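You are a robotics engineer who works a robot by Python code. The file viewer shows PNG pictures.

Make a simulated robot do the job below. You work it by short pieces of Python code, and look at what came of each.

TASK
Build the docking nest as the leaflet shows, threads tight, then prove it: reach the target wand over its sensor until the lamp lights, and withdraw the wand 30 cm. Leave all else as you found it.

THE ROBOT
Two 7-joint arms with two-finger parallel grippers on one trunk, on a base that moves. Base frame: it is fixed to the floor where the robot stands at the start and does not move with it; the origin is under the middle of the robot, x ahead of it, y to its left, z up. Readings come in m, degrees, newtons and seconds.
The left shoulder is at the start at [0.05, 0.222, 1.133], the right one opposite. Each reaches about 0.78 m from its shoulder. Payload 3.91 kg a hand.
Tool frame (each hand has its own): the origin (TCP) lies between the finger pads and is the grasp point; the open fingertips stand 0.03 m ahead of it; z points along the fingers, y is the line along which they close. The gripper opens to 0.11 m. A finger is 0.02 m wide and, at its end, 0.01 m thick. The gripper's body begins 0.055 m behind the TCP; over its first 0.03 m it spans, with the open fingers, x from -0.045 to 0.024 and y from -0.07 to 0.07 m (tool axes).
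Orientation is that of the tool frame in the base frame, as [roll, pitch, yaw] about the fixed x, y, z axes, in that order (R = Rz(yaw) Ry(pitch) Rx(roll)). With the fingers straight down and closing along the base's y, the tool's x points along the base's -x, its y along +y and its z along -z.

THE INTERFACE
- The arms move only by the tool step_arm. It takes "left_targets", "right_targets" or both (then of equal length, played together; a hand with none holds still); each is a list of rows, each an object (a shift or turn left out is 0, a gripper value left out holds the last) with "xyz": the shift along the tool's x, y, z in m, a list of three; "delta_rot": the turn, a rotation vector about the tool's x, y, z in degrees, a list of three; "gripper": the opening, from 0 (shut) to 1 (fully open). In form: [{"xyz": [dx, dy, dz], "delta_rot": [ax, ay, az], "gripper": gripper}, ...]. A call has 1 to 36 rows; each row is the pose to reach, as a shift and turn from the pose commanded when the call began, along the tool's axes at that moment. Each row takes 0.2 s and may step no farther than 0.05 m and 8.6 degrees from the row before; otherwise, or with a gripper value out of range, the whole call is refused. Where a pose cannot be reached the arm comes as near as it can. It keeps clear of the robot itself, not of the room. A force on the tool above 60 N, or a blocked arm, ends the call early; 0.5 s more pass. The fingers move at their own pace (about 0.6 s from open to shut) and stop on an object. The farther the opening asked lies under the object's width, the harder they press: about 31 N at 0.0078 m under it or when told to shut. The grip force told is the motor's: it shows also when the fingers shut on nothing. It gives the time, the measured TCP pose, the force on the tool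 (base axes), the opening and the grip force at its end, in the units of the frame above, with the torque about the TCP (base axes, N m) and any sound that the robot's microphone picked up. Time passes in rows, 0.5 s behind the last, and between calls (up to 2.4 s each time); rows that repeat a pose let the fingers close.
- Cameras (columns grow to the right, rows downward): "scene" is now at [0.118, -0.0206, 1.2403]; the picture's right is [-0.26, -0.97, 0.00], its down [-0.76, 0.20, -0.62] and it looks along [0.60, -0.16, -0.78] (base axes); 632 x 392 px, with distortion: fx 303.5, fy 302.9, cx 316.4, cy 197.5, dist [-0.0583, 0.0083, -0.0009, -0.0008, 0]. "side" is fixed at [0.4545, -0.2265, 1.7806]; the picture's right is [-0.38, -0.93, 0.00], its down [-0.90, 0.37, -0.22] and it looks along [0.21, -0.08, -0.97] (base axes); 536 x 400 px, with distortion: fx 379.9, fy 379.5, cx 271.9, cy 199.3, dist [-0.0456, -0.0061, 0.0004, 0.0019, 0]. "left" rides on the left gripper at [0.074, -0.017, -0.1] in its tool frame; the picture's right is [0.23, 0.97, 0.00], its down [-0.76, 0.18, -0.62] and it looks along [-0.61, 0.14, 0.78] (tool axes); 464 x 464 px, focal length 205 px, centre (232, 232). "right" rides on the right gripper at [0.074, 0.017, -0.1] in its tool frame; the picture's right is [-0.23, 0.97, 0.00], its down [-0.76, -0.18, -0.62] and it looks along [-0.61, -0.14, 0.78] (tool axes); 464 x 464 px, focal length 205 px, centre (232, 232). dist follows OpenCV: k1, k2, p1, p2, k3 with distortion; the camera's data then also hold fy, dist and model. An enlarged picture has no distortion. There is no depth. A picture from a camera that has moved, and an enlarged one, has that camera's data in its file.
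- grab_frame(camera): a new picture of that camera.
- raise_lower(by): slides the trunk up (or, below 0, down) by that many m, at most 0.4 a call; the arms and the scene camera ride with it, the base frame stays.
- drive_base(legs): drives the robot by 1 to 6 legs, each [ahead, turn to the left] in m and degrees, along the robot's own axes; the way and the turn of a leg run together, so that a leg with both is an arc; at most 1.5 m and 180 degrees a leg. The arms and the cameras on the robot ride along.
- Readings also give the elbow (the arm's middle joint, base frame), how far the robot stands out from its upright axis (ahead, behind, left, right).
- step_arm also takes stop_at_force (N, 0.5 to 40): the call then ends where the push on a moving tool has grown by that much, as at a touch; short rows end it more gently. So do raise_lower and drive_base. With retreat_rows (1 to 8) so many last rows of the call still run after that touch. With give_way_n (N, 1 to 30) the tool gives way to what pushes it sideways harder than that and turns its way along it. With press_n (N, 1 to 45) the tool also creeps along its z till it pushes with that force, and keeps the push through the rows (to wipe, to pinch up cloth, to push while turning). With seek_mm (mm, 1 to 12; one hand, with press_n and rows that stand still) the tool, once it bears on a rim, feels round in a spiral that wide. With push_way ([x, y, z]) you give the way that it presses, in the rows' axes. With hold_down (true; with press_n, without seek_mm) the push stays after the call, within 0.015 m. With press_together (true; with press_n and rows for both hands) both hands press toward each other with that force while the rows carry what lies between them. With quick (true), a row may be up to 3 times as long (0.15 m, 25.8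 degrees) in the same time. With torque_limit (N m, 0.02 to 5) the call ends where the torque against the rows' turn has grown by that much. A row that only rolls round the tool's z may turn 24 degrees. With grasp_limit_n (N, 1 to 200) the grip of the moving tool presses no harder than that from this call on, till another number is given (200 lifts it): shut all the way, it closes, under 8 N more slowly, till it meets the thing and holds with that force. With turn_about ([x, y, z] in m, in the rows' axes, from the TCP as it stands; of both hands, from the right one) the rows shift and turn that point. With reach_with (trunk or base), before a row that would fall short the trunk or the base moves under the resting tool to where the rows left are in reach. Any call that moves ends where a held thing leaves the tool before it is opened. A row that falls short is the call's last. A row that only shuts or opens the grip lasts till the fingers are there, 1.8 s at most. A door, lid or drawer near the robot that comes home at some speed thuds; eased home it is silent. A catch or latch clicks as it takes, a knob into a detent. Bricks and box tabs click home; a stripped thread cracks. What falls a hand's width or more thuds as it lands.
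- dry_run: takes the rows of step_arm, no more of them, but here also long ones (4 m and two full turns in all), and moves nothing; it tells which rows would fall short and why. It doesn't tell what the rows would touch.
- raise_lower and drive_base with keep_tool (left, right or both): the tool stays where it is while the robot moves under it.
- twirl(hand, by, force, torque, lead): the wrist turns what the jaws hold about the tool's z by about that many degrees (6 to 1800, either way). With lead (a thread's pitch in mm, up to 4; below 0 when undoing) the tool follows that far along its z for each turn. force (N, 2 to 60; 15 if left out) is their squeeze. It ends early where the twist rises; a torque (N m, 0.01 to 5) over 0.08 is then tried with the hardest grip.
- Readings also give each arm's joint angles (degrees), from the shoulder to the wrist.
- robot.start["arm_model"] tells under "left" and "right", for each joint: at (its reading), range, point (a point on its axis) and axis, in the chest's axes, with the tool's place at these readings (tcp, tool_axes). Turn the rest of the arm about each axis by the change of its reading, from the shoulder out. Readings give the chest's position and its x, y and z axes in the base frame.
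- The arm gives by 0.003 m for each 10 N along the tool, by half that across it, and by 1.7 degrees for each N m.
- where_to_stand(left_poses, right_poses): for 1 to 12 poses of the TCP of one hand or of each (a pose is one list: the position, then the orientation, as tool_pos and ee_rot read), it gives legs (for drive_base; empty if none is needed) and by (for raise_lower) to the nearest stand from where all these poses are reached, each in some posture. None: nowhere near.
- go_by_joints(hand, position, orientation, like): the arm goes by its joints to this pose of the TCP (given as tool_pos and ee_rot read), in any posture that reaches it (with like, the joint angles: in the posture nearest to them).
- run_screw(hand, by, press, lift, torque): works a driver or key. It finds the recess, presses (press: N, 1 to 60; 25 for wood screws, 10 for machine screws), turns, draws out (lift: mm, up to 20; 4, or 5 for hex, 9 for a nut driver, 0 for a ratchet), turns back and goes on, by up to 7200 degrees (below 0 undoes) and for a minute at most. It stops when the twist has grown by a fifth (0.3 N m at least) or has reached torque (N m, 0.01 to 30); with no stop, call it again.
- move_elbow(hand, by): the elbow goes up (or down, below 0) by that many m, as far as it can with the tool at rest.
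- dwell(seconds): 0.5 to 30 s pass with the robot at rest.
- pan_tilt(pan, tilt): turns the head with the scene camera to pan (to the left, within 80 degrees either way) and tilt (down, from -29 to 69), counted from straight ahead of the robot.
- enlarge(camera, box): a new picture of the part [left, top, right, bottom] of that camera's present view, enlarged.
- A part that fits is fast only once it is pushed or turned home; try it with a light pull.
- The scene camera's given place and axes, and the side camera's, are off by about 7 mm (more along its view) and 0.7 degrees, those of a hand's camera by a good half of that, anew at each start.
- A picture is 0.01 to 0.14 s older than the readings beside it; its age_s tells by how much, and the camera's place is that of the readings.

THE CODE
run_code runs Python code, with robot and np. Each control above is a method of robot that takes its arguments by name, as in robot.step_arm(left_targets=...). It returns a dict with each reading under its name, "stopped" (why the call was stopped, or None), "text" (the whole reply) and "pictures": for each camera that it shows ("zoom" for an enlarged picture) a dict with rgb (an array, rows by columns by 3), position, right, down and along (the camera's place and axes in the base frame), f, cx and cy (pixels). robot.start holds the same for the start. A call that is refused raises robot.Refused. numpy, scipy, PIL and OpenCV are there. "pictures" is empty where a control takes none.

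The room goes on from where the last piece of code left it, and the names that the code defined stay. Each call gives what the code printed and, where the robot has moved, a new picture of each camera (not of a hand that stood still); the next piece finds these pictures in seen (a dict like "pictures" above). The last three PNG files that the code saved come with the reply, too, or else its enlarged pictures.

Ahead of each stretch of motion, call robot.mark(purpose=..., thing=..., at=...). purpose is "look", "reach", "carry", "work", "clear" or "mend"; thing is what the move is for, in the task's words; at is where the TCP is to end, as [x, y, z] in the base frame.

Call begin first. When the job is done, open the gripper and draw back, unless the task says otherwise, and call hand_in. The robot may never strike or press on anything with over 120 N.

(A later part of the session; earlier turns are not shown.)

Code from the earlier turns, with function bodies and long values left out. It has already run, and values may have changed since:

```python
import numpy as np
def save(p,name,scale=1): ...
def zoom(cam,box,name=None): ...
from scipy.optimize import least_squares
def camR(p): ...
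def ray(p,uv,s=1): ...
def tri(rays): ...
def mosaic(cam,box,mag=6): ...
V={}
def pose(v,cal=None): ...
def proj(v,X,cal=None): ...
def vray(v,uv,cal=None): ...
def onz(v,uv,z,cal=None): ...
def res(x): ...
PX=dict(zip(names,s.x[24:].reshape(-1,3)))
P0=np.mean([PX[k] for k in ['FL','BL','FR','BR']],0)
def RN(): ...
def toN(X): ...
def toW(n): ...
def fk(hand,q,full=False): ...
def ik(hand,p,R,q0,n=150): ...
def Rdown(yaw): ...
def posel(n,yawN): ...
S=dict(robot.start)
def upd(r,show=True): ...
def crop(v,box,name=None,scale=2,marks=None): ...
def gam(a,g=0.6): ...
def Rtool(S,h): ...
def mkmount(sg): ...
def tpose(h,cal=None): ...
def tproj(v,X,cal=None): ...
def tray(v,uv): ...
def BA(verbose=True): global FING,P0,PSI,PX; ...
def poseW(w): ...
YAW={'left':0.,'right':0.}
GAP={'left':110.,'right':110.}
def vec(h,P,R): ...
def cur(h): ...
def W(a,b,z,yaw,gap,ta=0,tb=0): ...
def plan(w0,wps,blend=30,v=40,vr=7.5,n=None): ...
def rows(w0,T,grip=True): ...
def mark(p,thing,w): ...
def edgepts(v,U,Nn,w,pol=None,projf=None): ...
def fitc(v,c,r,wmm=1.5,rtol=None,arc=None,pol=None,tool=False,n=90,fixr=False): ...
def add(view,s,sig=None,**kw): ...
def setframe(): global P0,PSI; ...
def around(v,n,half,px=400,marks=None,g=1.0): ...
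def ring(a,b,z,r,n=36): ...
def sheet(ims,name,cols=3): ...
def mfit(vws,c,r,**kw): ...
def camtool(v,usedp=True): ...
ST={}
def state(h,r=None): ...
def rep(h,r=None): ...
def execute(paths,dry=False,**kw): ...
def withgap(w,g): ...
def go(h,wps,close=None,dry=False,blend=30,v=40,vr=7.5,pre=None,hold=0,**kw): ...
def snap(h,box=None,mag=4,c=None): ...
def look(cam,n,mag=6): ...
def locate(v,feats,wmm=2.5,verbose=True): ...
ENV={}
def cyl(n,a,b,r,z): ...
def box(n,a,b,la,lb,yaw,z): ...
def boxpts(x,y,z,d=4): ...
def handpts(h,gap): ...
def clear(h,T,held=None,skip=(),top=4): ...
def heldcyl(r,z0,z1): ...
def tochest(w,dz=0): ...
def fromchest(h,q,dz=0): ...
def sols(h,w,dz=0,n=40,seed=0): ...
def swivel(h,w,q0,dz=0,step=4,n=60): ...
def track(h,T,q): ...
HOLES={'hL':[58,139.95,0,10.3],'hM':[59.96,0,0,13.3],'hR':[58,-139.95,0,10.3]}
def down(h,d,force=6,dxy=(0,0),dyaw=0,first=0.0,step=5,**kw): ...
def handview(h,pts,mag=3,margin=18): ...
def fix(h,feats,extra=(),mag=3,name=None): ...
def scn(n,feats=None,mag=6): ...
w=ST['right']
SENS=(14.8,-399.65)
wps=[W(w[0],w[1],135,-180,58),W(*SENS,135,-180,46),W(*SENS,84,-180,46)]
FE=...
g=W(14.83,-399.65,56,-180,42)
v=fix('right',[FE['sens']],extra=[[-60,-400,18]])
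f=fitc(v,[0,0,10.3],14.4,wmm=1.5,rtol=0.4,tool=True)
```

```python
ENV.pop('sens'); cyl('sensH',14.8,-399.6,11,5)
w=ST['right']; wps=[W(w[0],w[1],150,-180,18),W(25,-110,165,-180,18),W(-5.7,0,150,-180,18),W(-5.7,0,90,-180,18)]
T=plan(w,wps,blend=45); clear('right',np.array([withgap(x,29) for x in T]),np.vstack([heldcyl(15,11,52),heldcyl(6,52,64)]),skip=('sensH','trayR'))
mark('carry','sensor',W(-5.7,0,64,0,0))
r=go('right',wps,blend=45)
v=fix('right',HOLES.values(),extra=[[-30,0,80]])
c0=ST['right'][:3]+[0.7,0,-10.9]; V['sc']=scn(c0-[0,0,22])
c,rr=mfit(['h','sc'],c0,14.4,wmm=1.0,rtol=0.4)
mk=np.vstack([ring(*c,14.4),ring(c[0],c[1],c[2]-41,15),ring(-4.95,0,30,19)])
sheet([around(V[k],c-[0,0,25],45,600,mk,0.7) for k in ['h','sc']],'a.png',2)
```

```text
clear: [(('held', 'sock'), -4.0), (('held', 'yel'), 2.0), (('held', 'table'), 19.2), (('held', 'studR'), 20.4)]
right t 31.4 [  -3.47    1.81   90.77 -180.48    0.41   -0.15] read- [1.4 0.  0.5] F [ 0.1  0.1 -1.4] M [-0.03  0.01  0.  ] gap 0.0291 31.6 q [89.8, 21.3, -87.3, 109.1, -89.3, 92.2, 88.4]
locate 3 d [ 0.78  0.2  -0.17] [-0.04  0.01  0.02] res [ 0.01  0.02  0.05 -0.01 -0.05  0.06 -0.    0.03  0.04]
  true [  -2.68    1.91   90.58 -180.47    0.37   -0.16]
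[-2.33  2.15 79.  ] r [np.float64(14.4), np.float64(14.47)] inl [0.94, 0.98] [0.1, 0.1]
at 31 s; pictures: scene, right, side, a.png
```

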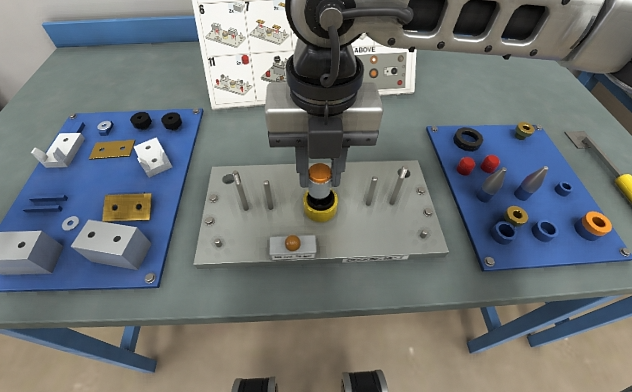

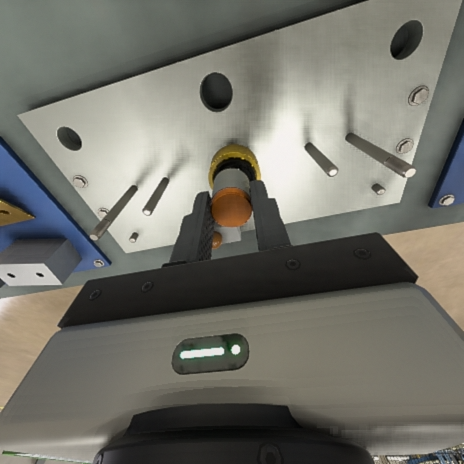

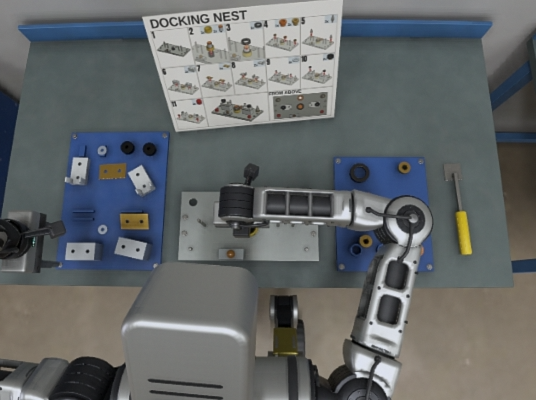

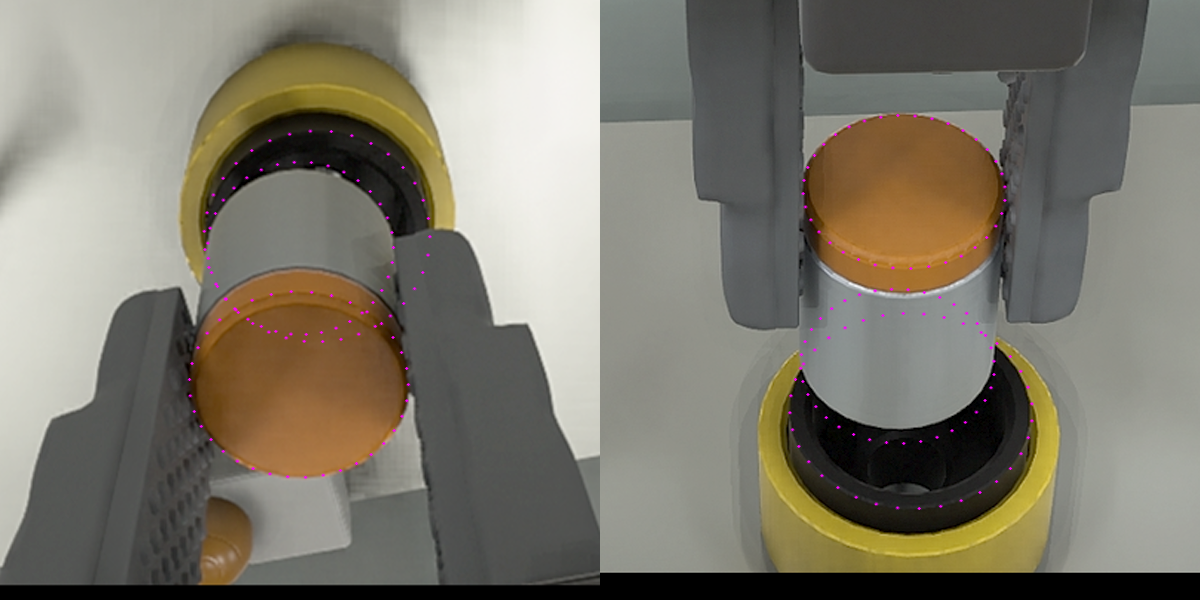

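```python
def joint_circle(items,c,r,wmm=1.5,fixr=True,it=3,verbose=True):
    """one horizontal circle from arcs seen in several views: items=[(view,arcs or None)]"""
    c=np.array(c,float)
    for k in range(it):
        fs=[(v,fitc(v,c,r,wmm=wmm if k==0 else min(wmm,0.8),rtol=0.8 if k==0 else 0.5,arc=arc)) for v,arc in items]; fs=[(v,f) for v,f in fs if f]
        def res(x): return np.concatenate([np.linalg.norm(toN(onz(v,f['px'],P0[2]+x[2]/1000))[:,:2]-x[:2],axis=1)-x[3] for v,f in fs]+[[(x[3]-r)*(30 if fixr else 0.01),(x[2]-c[2])*0.01]])
        s=least_squares(res,np.r_[c,r],loss='soft_l1',f_scale=0.1); c=s.x[:3]; r=r if fixr else s.x[3]
    if verbose: print(s.x.round(2),'rms',s.fun.std().round(3),[round(f['inl'],2) for v,f in fs])
    return s.x
x=joint_circle([(V['h'],[(-70,60)]),(V['sc'],[(110,250)])],[-2.3,2.2,40.5],14.9,fixr=False)
mk=ring(*x); sheet([around(V[k],x[:3],25,500,mk,0.7) for k in ['h','sc']],'a.png',2)
```

```text
[-2.09  2.25 41.22 14.91] rms 0.104 [0.94, 1.0]
at 31 s; pictures: a.png
```

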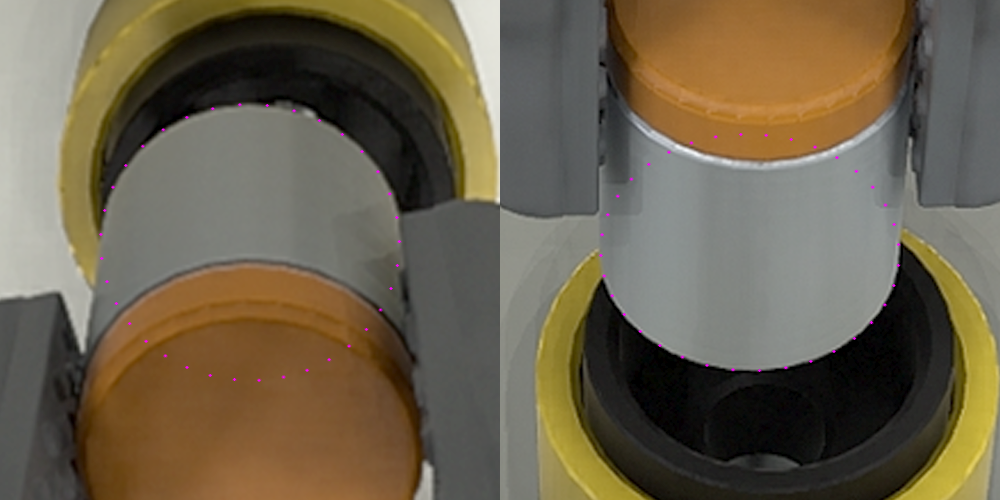

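```python
CMD={'right':np.array([-180.30,0.27,0.12]),'left':np.array([89.9,0,0.])}
def base(h): w=ST[h].copy(); w[3:6]=CMD[h]; return w
def go(h,wps,close=None,dry=False,blend=30,v=40,vr=7.5,pre=None,hold=0,**kw):
    w0=base(h); w1=w0; Ts=[]
    if pre is not None:
        w1=withgap(w0,pre); Ts.append([w1])
    T=plan(w1,wps,blend=blend,v=v,vr=vr); Ts.append(T)
    if hold: Ts.append([T[-1]]*hold)
    if close is not None: Ts.append([T[-1],withgap(T[-1],close)])
    T=np.vstack(Ts); d=robot.dry_run(**{h+'_targets':rows(w0,T)})['text']
    if dry or 'every row' not in d:
        print(len(T),'rows',d)
        if not dry: raise RuntimeError('not in reach')
        return
    r=execute({h:(w0,T)},**kw); CMD[h]=T[-1][3:6].copy() if not r['stopped'] else ST[h][3:6].copy()
    return r
def down(h,d,force=6,dxy=(0,0),dyaw=0,first=0.0,step=5,**kw):
    w0=base(h); w=w0+[dxy[0],dxy[1],-first,dyaw,0,0,0]; n=max(1,int(np.ceil(abs(d-first)/step)))
    T=([w] if (first>0 or np.hypot(*dxy)>0.3 or abs(dyaw)>0.2) else [])+[w-[0,0,(d-first)*(i+1)/n,0,0,0,0] for i in range(n)]
    r=robot.step_arm(**{h+'_targets':rows(w0,T,grip=False)},stop_at_force=force,**kw); upd(r,False); YAW[h]=w[3]; CMD[h]=w[3:6].copy(); state(h,r); rep(h,r); return r
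r=down('right',31,6,(-2.8,-2.2),first=3)
```

```text
right t 33.5 [  -4.84   -1.36   63.96 -180.46    0.54   -0.11] read- [0.  1.3 1.2] F [ 0.4  4.4 -0.1] M [0.01 0.02 0.  ] gap 0.0292 30.9 q [87.1, 22.0, -89.5, 110.1, -92.7, 89.9, 88.7]
   >> stopped in row 7 (right hand): the force on the tool changed by as much as was asked; the commanded pose now lies on the row's line, as far along as the tool got {'heard': 'snap', 'stopped in row 7 (right hand)': "the force on the tool changed by as much as was asked; the commanded pose now lies on the row's line, as far along as the tool got"}
at 34 s; pictures: scene, right, side
```

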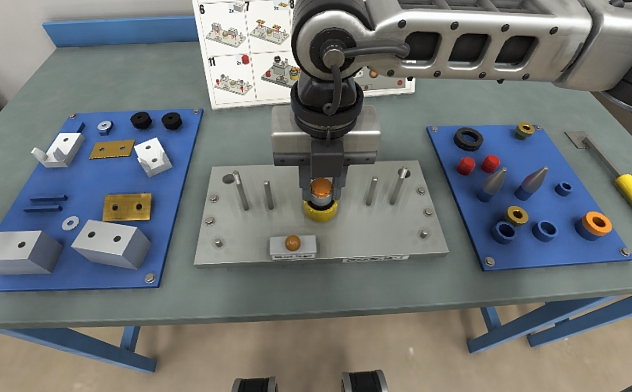

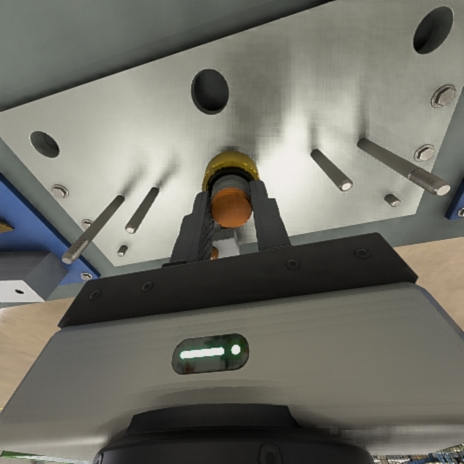

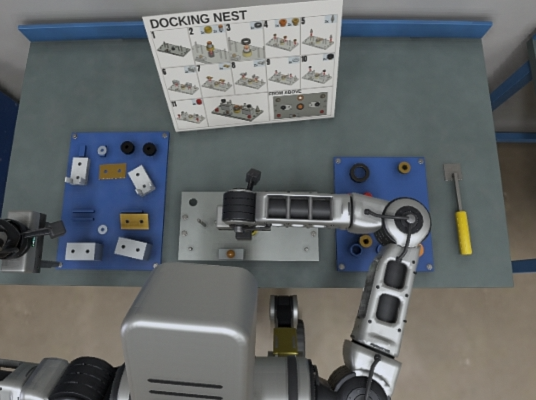

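```python
v=fix('right',HOLES.values(),extra=[[-30,0,55]])
c0=np.array([-4.95,0,52.5]); V['sc']=scn([-5,0,35])
c,rr=mfit(['h','sc'],c0,14.4,wmm=1.0,rtol=0.4)
sheet([around(V[k],c-[0,0,20],45,600,None,0.7) for k in ['h','sc']],'a.png',2)
```

```text
locate 3 d [-0.42  1.14  0.54] [-0.04  0.02  0.01] res [ 0.01  0.02  0.06 -0.   -0.07  0.08 -0.    0.04  0.05]
  true [  -5.27   -0.33   64.49 -180.45    0.49   -0.11]
[-5.02 -0.22 52.97] r [np.float64(14.51), np.float64(14.42)] inl [0.97, 0.97] [0.2, 0.2]
at 34 s; pictures: a.png
```

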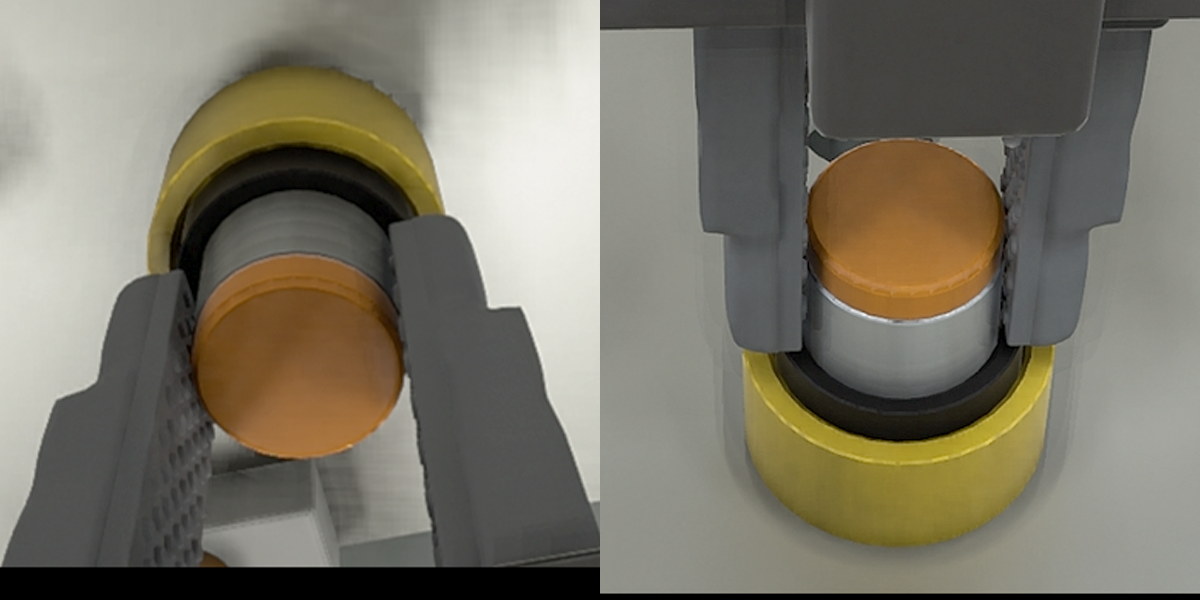

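```python
x=joint_circle([(V['scene0'],[(130,250)]),(V['scene1'],[(120,240)]),(V['left0'],[(110,220)]),(V['right1'],[(190,300)])],[-4.95,0,13.5],19,wmm=1.2)
mk=np.vstack([ring(-4.95,0,14,15.3),ring(-4.95,0,14,19)])
sheet([around(V[v],[-5,0,15],30,500,mk,0.4) for v in ['scene1','left0','right1']],'a.png')
```

```text
[-4.93  0.02 14.04 19.  ] rms 0.113 [0.93, 1.0, 1.0, 1.0]
at 34 s; pictures: a.png
```

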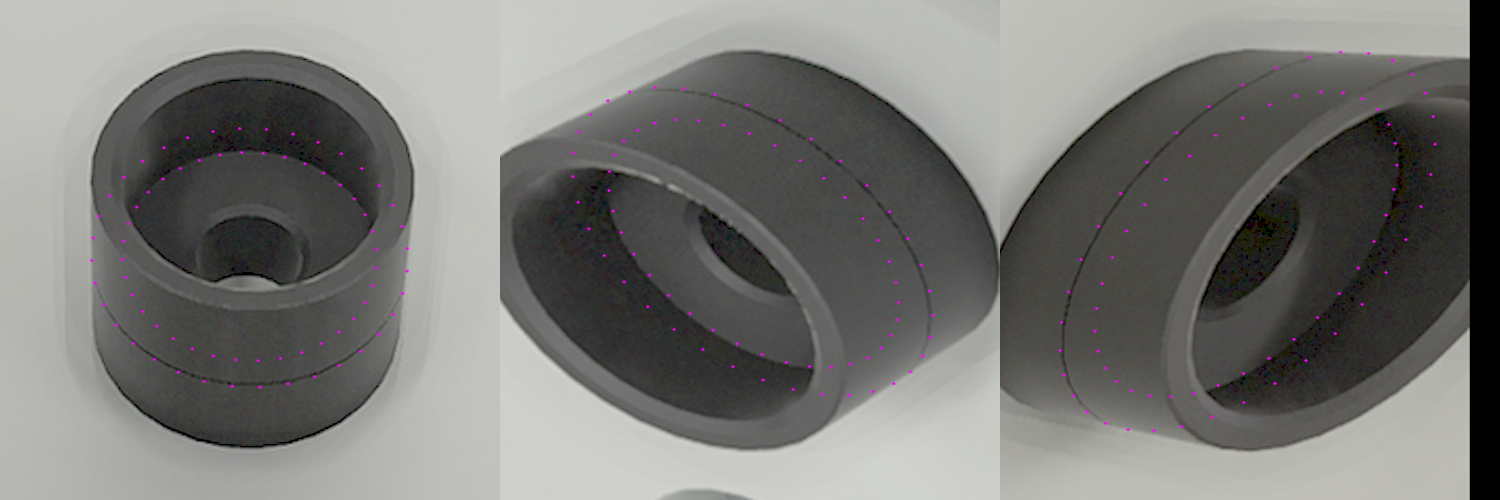

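```python
def fit_model(views,segfun,x0,wmm=(1.5,0.7,0.5),prior=None,verbose=True,step=1.5):
    """segfun(x)-> list of (P,Q) bench-mm segments; fits x to picture edges"""
    x=np.array(x0,float)
    for w in wmm:
        data=[]
        for v in views:
            P,R=pose(v); segs=segfun(x); idx=[];U=[];Nn=[]
            for j,(A,B) in enumerate(segs):
                A=np.array(A,float);B=np.array(B,float); n=max(2,int(np.linalg.norm(B-A)/step)); t=np.linspace(0.12,0.88,n)
                u=proj(v,toW(A+(B-A)*t[:,None])); d=u[-1]-u[0]; d/=np.linalg.norm(d); U.append(u); Nn.append(np.tile([d[1],-d[0]],(n,1))); idx+=[(j,tt) for tt in t]
            U=np.vstack(U);Nn=np.vstack(Nn); sc=v['f']/((toW(np.array(segs[0][0],float))-P)@R[:,2])/1000
            e=edgepts(v,U,Nn,max(w*sc,1.5))
            if not len(e): continue
            keep={}
            for i,o,g in e:
                s_=min(g,30)*np.exp(-(o/(w*sc))**2)
                if s_>keep.get(int(i),(0,0))[0]: keep[int(i)]=(s_,o)
            I=np.array(list(keep)); data.append((v,np.array([idx[i] for i in I]),U[I]+np.array([keep[i][1] for i in I])[:,None]*Nn[I],Nn[I]))
        def res(x):
            Sg=np.array(segfun(x),float); r=[]
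            for v,jt,px,n in data:
                j=jt[:,0].astype(int); X=Sg[j,0]+(Sg[j,1]-Sg[j,0])*jt[:,1:2]; r.append(((proj(v,toW(X))-px)*n).sum(1))
            if prior is not None: r.append((x-x0)/np.array(prior))
            return np.concatenate(r)
        s=least_squares(res,x,loss='cauchy',f_scale=0.7); x=s.x
    if verbose: print(x.round(2),'n',len(s.fun),'inl',(np.abs(s.fun)<1).mean().round(2))
    return x
def gon(x,n=12):
    t=np.radians(x[4]+180/n+np.arange(n+1)*360/n); P=np.c_[x[0]+x[3]*np.cos(t),x[1]+x[3]*np.sin(t),x[2]+0*t]; return [(P[i],P[i+1]) for i in range(n)]
def gonstart(v,c,r,n=12):
    best=[]
    for a in np.arange(0,360/n,5): 
        x=fit_model([v],gon,[*c,r,a],wmm=(1.0,),prior=[5,5,.01,.05,20],verbose=False); best.append(x[4]%30)
    return np.round(best,1)
print(gonstart(V['right2'],[134.8,-277.4,6],24.9))
xs=[fit_model([V[k] for k in ['side0','scene1','right1','right2']],gon,[134.8,-277.4,6,24.9,a]) for a in (5,20)]
mk=np.vstack([np.linspace(A,B,4) for A,B in gon(xs[1])])
sheet([around(V[v],[135,-277,0],38,450,mk,0.5) for v in ['side0','scene1','right2']],'a.png')
```

```text
[26.6  4.6 12.9 19.1 20.5 21.8]
[ 134.16 -277.45    5.93   24.95   -1.11] n 354 inl 0.69
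[ 134.1  -277.47    5.9    24.83   20.94] n 383 inl 0.97
at 34 s; pictures: a.png
```

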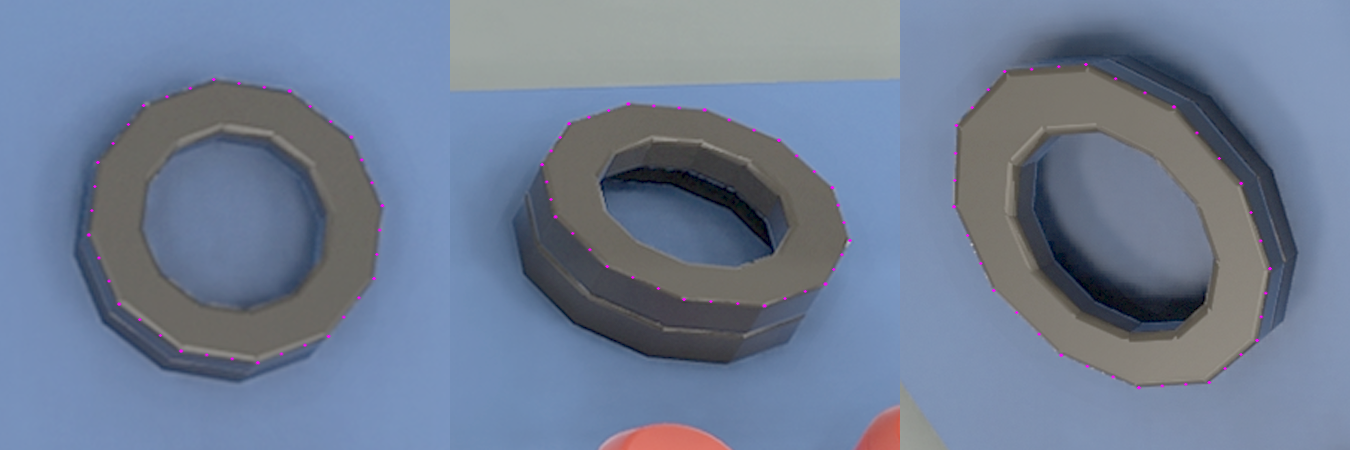

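```python
cyl('sens',-5,0,15,54)
NUT=(134.1,-277.47); w=ST['right']
wps=[W(w[0],w[1],135,-180,46),W(70,-130,135,-170,60),W(*NUT,100,-159.1,62),W(*NUT,50,-159.1,62)]
clear('right',plan(withgap(w,42),wps,blend=45),skip=('sens',))
mark('reach','ring nut',W(*NUT,26,0,0))
r=go('right',wps,pre=42,blend=45)
def fixgon(h,x,name=None,n=12):
    """hand position from a known polygon top"""
    v=handview(h,ring(x[0],x[1],x[2],x[3]+6,8),4,6); v['dpose']=np.zeros(6)
    y=fit_model([v],lambda p:gon([p[0],p[1],p[2],x[3],p[3]],n),[x[0],x[1],x[2],x[4]],wmm=(2.5,1.0,0.5,0.3),prior=[3,3,0.7,3])
    v['dpose']=np.r_[RN()@(np.array(x[:3])-y[:3])/1000,0,0,0]; ST[h]=camtool(v); print('  true',ST[h][:6].round(2)); V[name or 'h']=v; return v
v=fixgon('right',xs[1]); sheet([around(v,[*NUT,6],40,500,mk,0.5)],'a.png',1)
```

```text
clear: [(('finger', 'sock'), 14.9), (('finger', 'nut'), 15.2), (('finger', 'yel'), 20.7), (('finger', 'trayR'), 28.0)]
right t 37.0 [ 134.8  -278.79   50.71 -158.98   -0.2     0.11] read- [1.5 1.2 1.3] F [-0.   0.9  0. ] M [ 0.02 -0.   -0.01] gap 0.0609 0.1 q [83.2, 51.3, -84.8, 84.2, -94.3, 89.7, 11.8]
[ 132.38 -278.59    2.44   19.96] n 100 inl 0.83
  true [ 136.53 -277.67   54.17 -158.98   -0.2     0.11]
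at 37 s; pictures: scene, right, side, a.png
```

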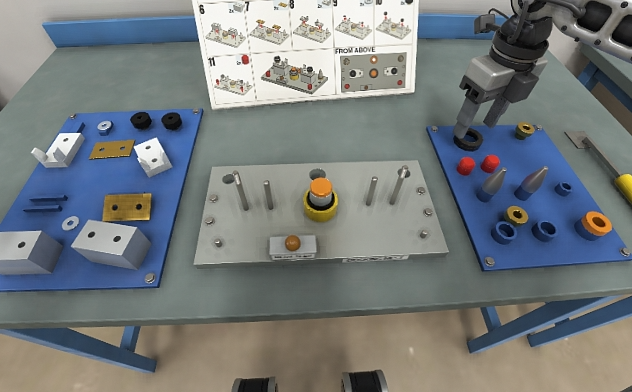

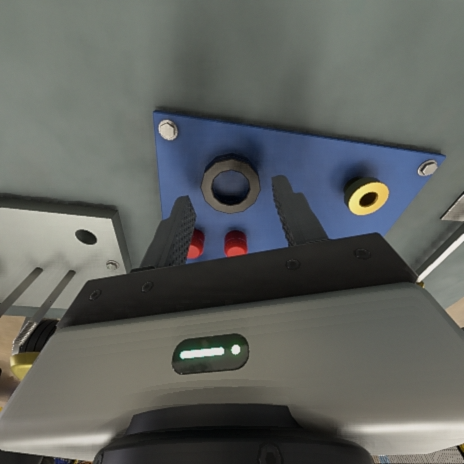

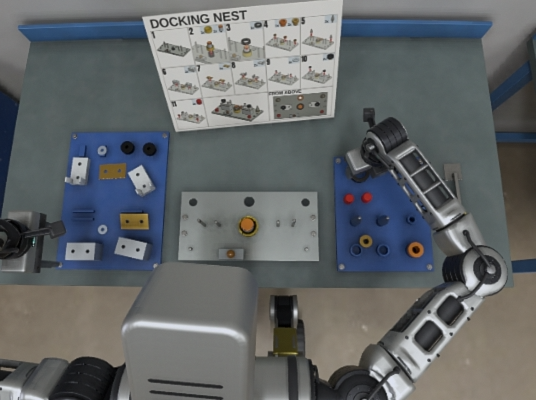

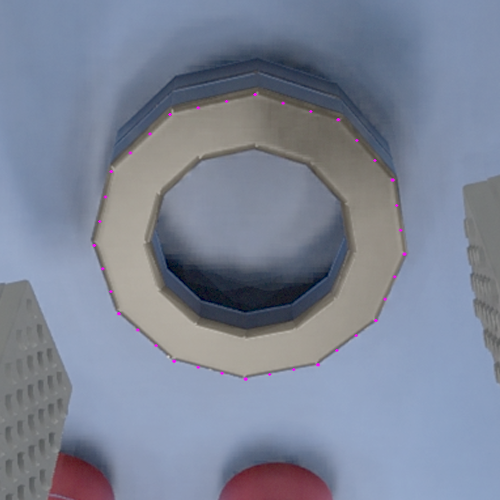

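```python
def visible(vw,n):
    v=V[vw]; P,R=pose(v); X=toW(n)
    if (X-P)@R[:,2]<=0: return False
    u=proj(v,X); H,Wd=v['rgb'].shape[:2]; return 15<u[0]<Wd-15 and 15<u[1]<H-15
ALLV=['side0','scene1','left0','left1','left2','right0','right1','right2','right3','right4']
BOLT={}
for n in ['tRBL','tRBR','tRFL','tRFR','tLBL','tLBR','tLFL','tLFR','pbLB','pbLF','pbRB','pbRF']:
    c=toN(PX[n]); c[2]=-6.5 if n[0]=='t' else 1.5
    vs=[k for k in ALLV if visible(k,c)]; vs=[k for k in vs if (lambda f:f is not None and f['inl']>0.7)(fitc(V[k],c,6.9,wmm=1.0,rtol=0.25))]
    x=joint_circle([(V[k],None) for k in vs],c,6.9,wmm=0.9,verbose=False); BOLT[n]=np.r_[x[:3],6.9]; print(n,x.round(2),vs)
v=fix('right',[FE['bb2'],BOLT['tRBL'],BOLT['tRBR']],extra=[[134,-277,6]],mag=4); sheet([around(v,[*NUT,6],40,500,mk,0.5)],'a.png',1)
```

```text
tRBL [ 168.85 -225.93   -6.72    6.93] ['side0', 'scene1', 'right1', 'right2']
tRBR [ 168.84 -438.85   -6.73    6.9 ] ['side0', 'scene1', 'right1', 'right2']
tRFL [ -99.06 -225.79   -6.39    6.9 ] ['side0', 'scene1', 'right0', 'right1']
tRFR [ -99.06 -438.8    -6.59    6.9 ] ['side0', 'scene1', 'right0', 'right1']
tLBL [238.82 468.65  -6.99   6.96] ['side0', 'scene1', 'left1']
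tLBR [238.81 225.8   -6.92   6.97] ['side0', 'scene1', 'left1']
tLFL [-98.91 468.64  -6.94   6.88] ['side0', 'left0', 'left2']
tLFR [-98.89 225.97  -6.8    6.93] ['side0', 'scene1', 'left0', 'right0']
pbLB [ 20.11 157.64   1.92   6.95] ['side0', 'scene1', 'left0', 'left1', 'right4']
pbLF [-19.81 157.83   1.62   6.9 ] ['side0', 'scene1', 'left0', 'left1']
pbRB [  20.04 -157.91    1.49    6.93] ['side0', 'scene1', 'right0', 'right1', 'right2', 'right4']
pbRF [ -19.91 -157.88    1.42    6.96] ['side0', 'scene1', 'right0', 'right1', 'right2', 'right4']
locate 3 d [-0.08  1.25  0.72] [-0.09  0.04  0.03] res [-0.2  -0.18 -0.22  0.09  0.01 -0.12  0.11  0.16 -0.12]
  true [ 134.73 -277.76   51.44 -158.95   -0.29    0.1 ]
at 37 s; pictures: a.png
```

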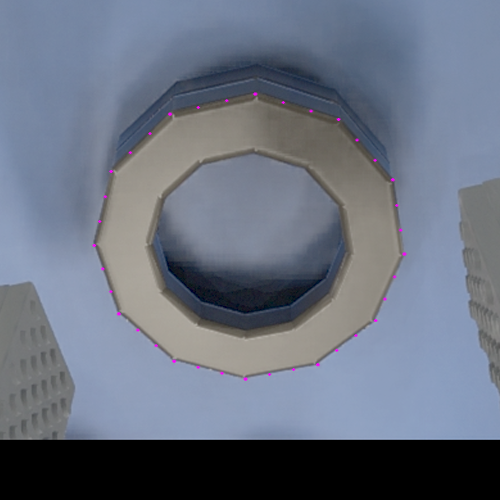

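```python
for n,x in BOLT.items(): BOLT[n]=np.r_[np.round(x[0]),np.round(x[1]),-6.7 if n[0]=='t' else 1.5,6.92]
g=W(*NUT,26,-159.1,60)
r=go('right',[g+[0,0,15,0,0,0,0],g],close=36,v=15,blend=5)
ENV.pop('nut')
assert 0.044<S['right_finger_gap']<0.05
wps=[W(ST['right'][0],ST['right'][1],115,-159.1,36),W(50,-100,145,-159.1,36),W(-5,0,135,-159.1,36),W(-5,0,95,-159.1,36)]
T=plan(base('right'),wps,blend=45); clear('right',np.array([withgap(x,47) for x in T]),heldcyl(25,20,34),skip=('trayR','table'))
mark('carry','ring nut',W(-5,0,58,0,0))
r=go('right',wps,blend=45)
v=fix('right',HOLES.values(),extra=[[-35,0,80]])
c0=ST['right'][:3]+[0,0,-20]; V['sc']=scn(c0-[0,0,15])
x=fit_model([V['h'],V['sc']],gon,[*c0,24.7,20.9],wmm=(2,1,0.5))
mk=np.vstack([np.linspace(A,B,4) for A,B in gon(x)]+[ring(-4.95,0,53,14.4)])
sheet([around(V[k],c0-[0,0,15],45,600,mk,0.5) for k in ['h','sc']],'a.png',2)
```

```text
right t 38.5 [ 132.22 -278.58   23.74 -158.99   -0.1     0.15] read- [ 0.3 -0.5  1.3] F [-0.4  0.1  0.4] M [-0.03  0.01 -0.01] gap 0.0478 30.9 q [81.0, 51.3, -87.0, 83.9, -95.2, 85.7, 11.8]
   >> None {'left_mean force': [0.09, 0.14, 0.0], 'right_mean force': [0.07, 0.11, -0.08]}
clear: [(('held', 'sens'), 7.0), (('finger', 'sens'), 13.9), (('held', 'cap2'), 27.8), (('held', 'sock'), 31.0)]
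right t 41.5 [  -3.16   -0.08   94.84 -159.02   -0.14   -0.09] read- [-0.5  0.3  0.5] F [ 0.1  0.3 -1. ] M [ 0.   -0.01 -0.02] gap 0.0478 31.3 q [90.7, 21.4, -87.4, 109.5, -88.4, 92.6, 67.3]
locate 3 d [-1.27  0.48  0.19] [-0.02  0.03 -0.01] res [ 0.01  0.01  0.09 -0.01 -0.04  0.04  0.02  0.02  0.02]
  true [  -4.45    0.36   95.06 -159.03   -0.17   -0.07]
[-2.93  0.79 76.45 24.93 20.43] n 180 inl 0.92
at 42 s; pictures: scene, right, side, a.png
```

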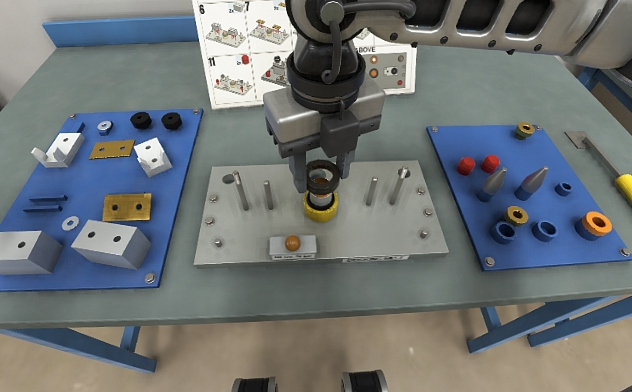

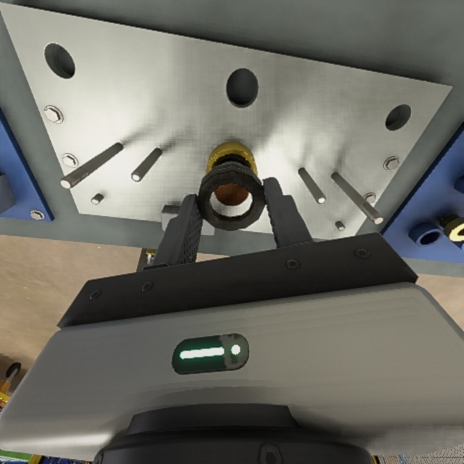

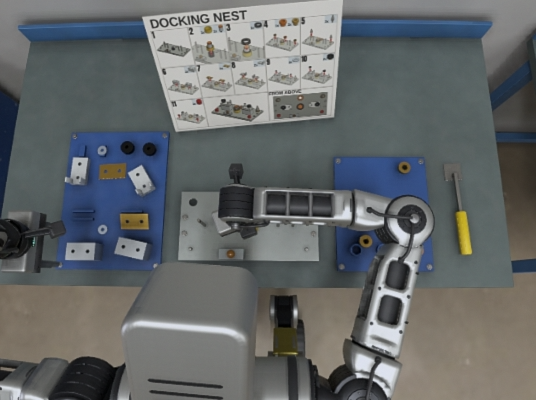

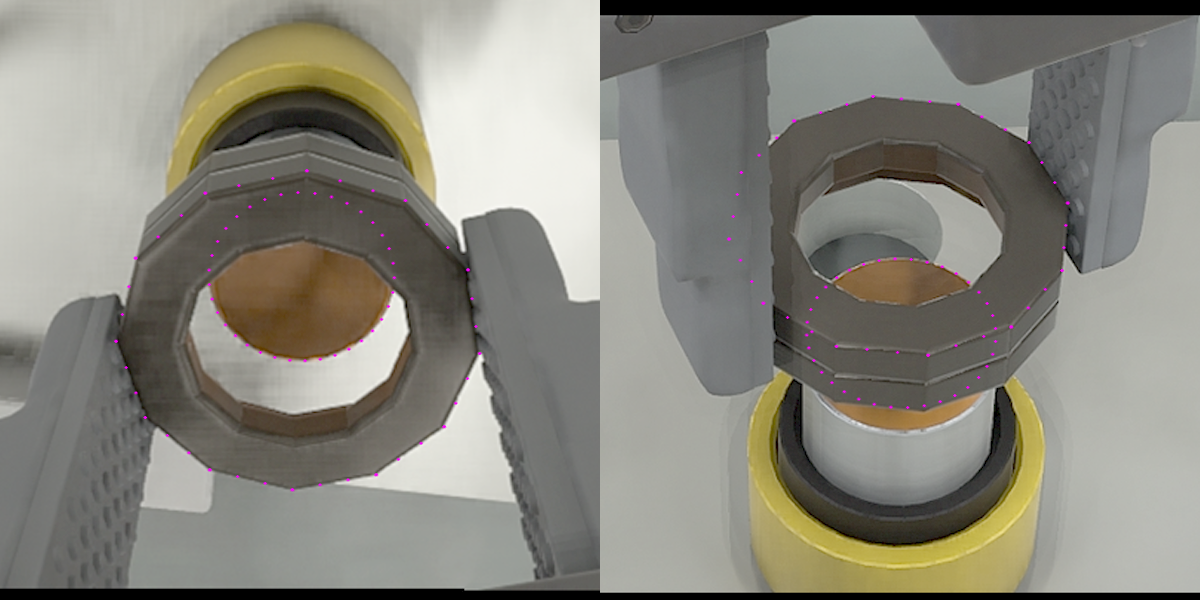

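```python
NOFF=x[:3]-ST['right'][:3]
r=down('right',40,4,(-2.0,-0.75),first=3,step=4)
v=fix('right',HOLES.values(),extra=[[-35,0,60]]); print('nut',ST['right'][:3]+NOFF)
V['sc']=scn([-5,0,35])
sheet([around(V[k],[-5,0,38],45,600,None,0.5) for k in ['h','sc']],'a.png',2)
```

```text
right t 44.3 [  -6.23   -0.52   59.63 -159.04   -0.12   -0.02] read- [ 1.5 -1.   0.5] F [1.  0.3 0. ] M [-0.06  0.02 -0.02] gap 0.0478 30.9 q [87.2, 21.5, -90.4, 109.8, -92.8, 89.7, 67.5]
   >> stopped in row 11 (right hand): the force on the tool changed by as much as was asked; the commanded pose now lies on the row's line, as far along as the tool got {'stopped in row 11 (right hand)': "the force on the tool changed by as much as was asked; the commanded pose now lies on the row's line, as far along as the tool got"}
locate 3 d [-0.15  0.25  0.87] [-0.07  0.03  0.01] res [ 0.02  0.02  0.11 -0.02 -0.07  0.08  0.01  0.04  0.02]
  true [  -6.38   -0.43   60.52 -159.03   -0.2    -0.02]
nut [-4.8496  0.     41.9121]
at 44 s; pictures: scene, right, side, a.png
```

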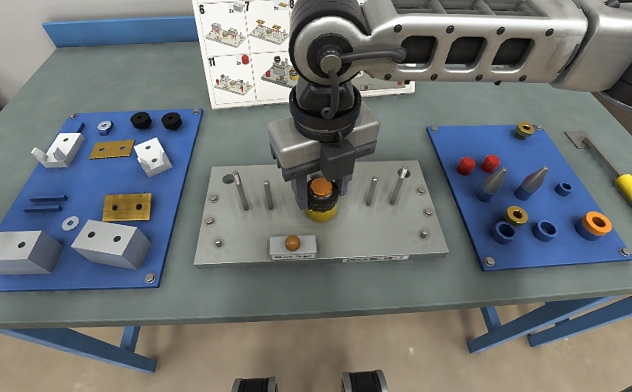

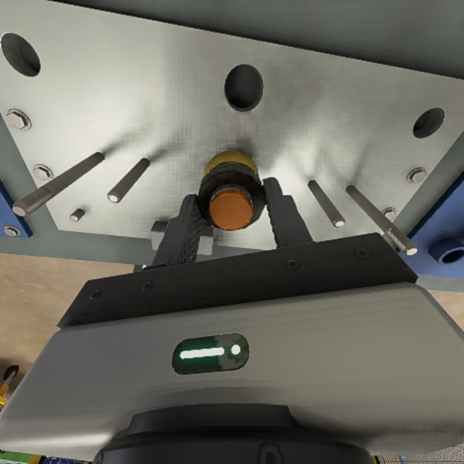

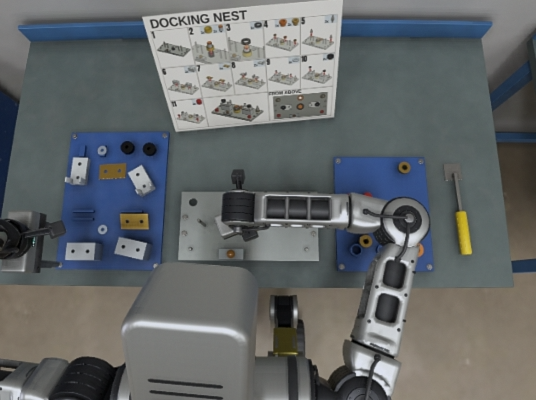

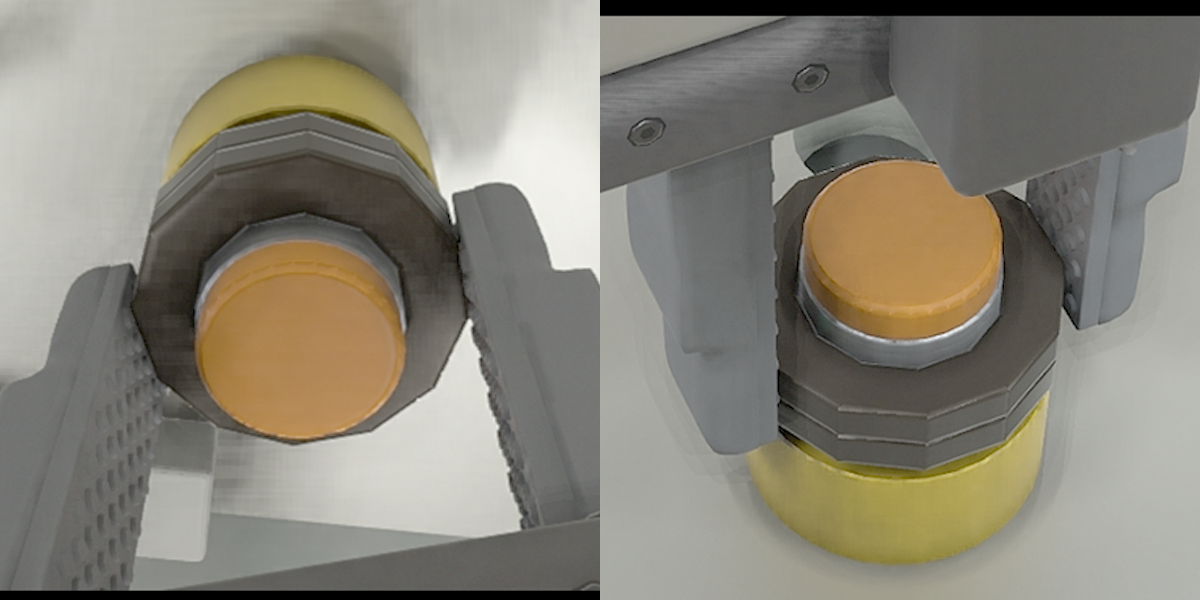

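```python
mark('work','ring nut',W(-5,0,57,0,0))
R=RN().T@poseW(ST['right'])[1]; off=R.T@np.r_[NOFF[:2],0]/1000; print(off)
r=robot.step_arm(right_targets=[{'delta_rot':[0,0,a]} for a in (6,14,22,30,38,46,54,62,70,78,85,90)],turn_about=[float(x) for x in off],press_n=5,torque_limit=0.6); upd(r,False)
YAW['right']=-249; CMD['right'][0]-=90; state('right',r); rep('right',r)
v=fix('right',list(HOLES.values())+[BOLT['pbRB'],BOLT['pbRF']],extra=[[-5,30,50],[-35,0,50],[25,0,50]])
V['sc']=scn([-5,0,35])
x=fit_model([V['h']],lambda p:gon([-4.95,0.03,p[0],24.9,p[1]]),[41.5,20.5],wmm=(2,1,0.5))
mk=np.vstack([np.linspace(A,B,4) for A,B in gon([-4.95,0.03,x[0],24.9,x[1]])])
sheet([around(V[k],[-5,0,38],45,600,mk,0.5) for k in ['h','sc']],'a.png',2)
```

```text
[ 0.0016  0.0001 -0.    ]
right t 47.1 [  -5.66    1.16   58.73 -248.93   -0.02    0.14] read- [1.4 0.2 2.8] F [-2.5 -2.1  4.7] M [0.01 0.05 0.02] gap 0.0478 30.8 q [84.9, 21.3, -88.0, 109.4, -94.3, 91.6, 157.1]
locate 1 d [0.34 0.36 1.08] [ 0.01 -0.01 -0.  ] res [-0.   -0.   -0.07]
  true [  -5.3     1.53   59.82 -248.93   -0.01    0.13]
[41.21 20.08] n 96 inl 0.94
at 47 s; pictures: scene, right, side, a.png
```

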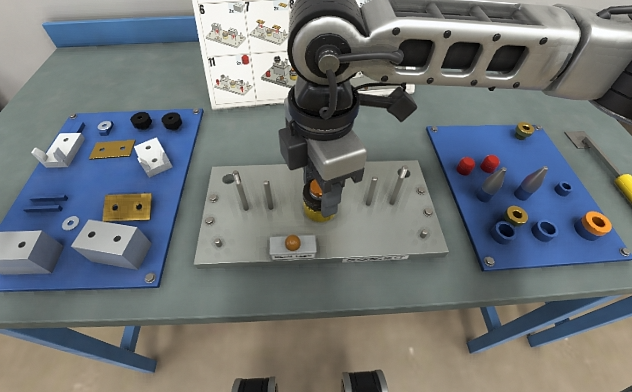

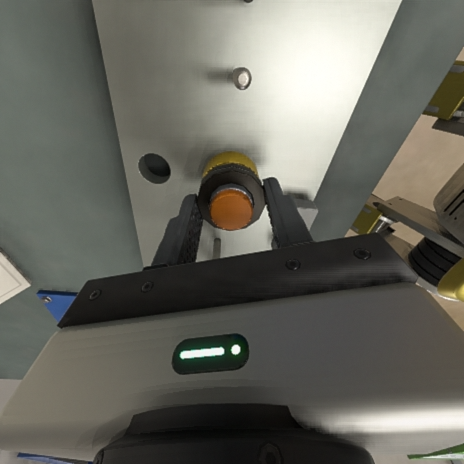

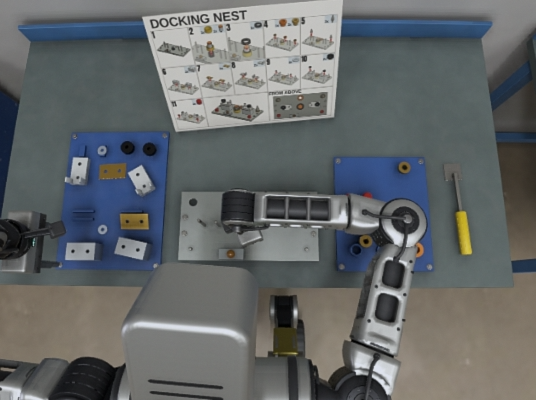

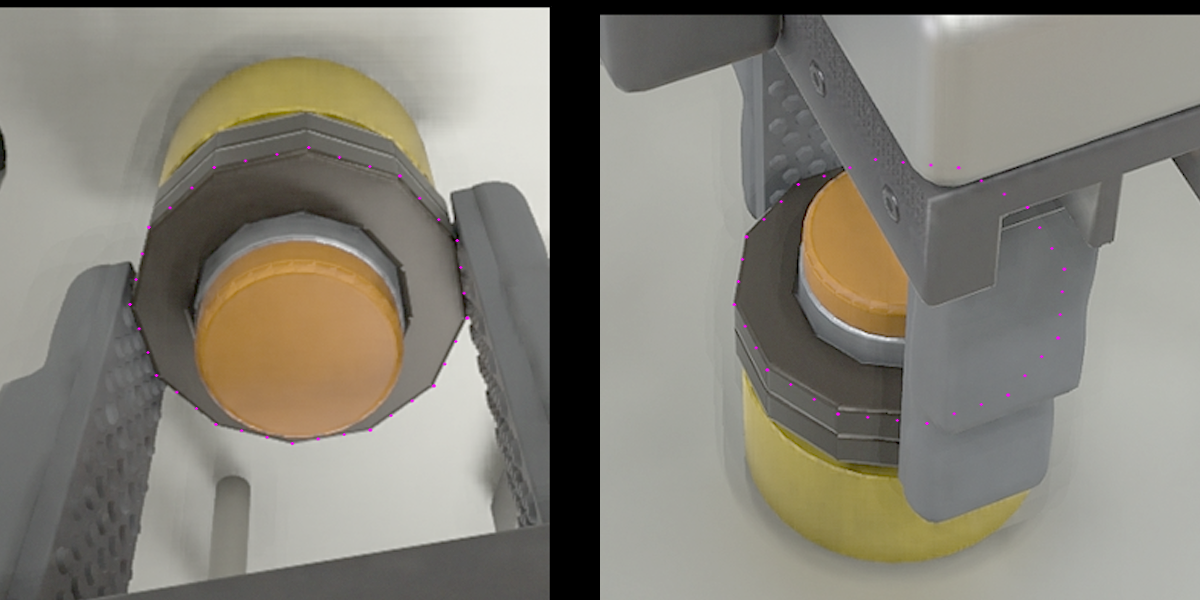

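```python
w0=base('right'); t=ST['right']; sh=np.array([-4.95-t[0],0.03-t[1],0.8])
R0=RN().T@poseW(w0)[1]; d=[float(x) for x in R0.T@sh/1000]
rw=[{'gripper':58/110}]+[{'xyz':d,'gripper':58/110}]+[{'xyz':d,'delta_rot':[0,0,-a],'gripper':58/110} for a in (14,36,58,80,102,116,120)]
r=robot.step_arm(right_targets=rw); upd(r,False); YAW['right']=-129; CMD['right'][0]+=120; GAP['right']=58; state('right',r); rep('right',r)
v=fix('right',list(HOLES.values())+[BOLT['pbLB'],BOLT['pbLF']],extra=[[-5,30,50],[-35,0,50],[25,0,50]])
V['sc']=scn([-5,0,35])
x=fit_model([V['h']],lambda p:gon([-4.95,0.03,p[0],24.8,p[1]]),[41.5,20.5],wmm=(2,1,0.5))
mk=np.vstack([np.linspace(A,B,4) for A,B in gon([-4.95,0.03,x[0],24.9,x[1]])])
sheet([around(V[k],[-5,0,38],45,600,mk,0.5) for k in ['h','sc']],'a.png',2)
```

```text
right t 49.9 [  -4.3    -0.78   58.44 -128.97    0.      0.01] read- [0.8 1.2 2.2] F [ 0.   0.  -0.1] M [-0.02  0.   -0.02] gap 0.058 0.0 q [86.3, 21.4, -89.6, 109.2, -93.5, 90.3, 37.0]
locate 3 d [0.49 1.52 1.5 ] [-0.   -0.   -0.04] res [ 0.08  0.01  0.   -0.04  0.   -0.04 -0.05 -0.03 -0.07]
  true [  -3.84    0.78   59.94 -129.     -0.      0.01]
[41.84 20.34] n 95 inl 0.83
at 50 s; pictures: scene, right, side, a.png
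```

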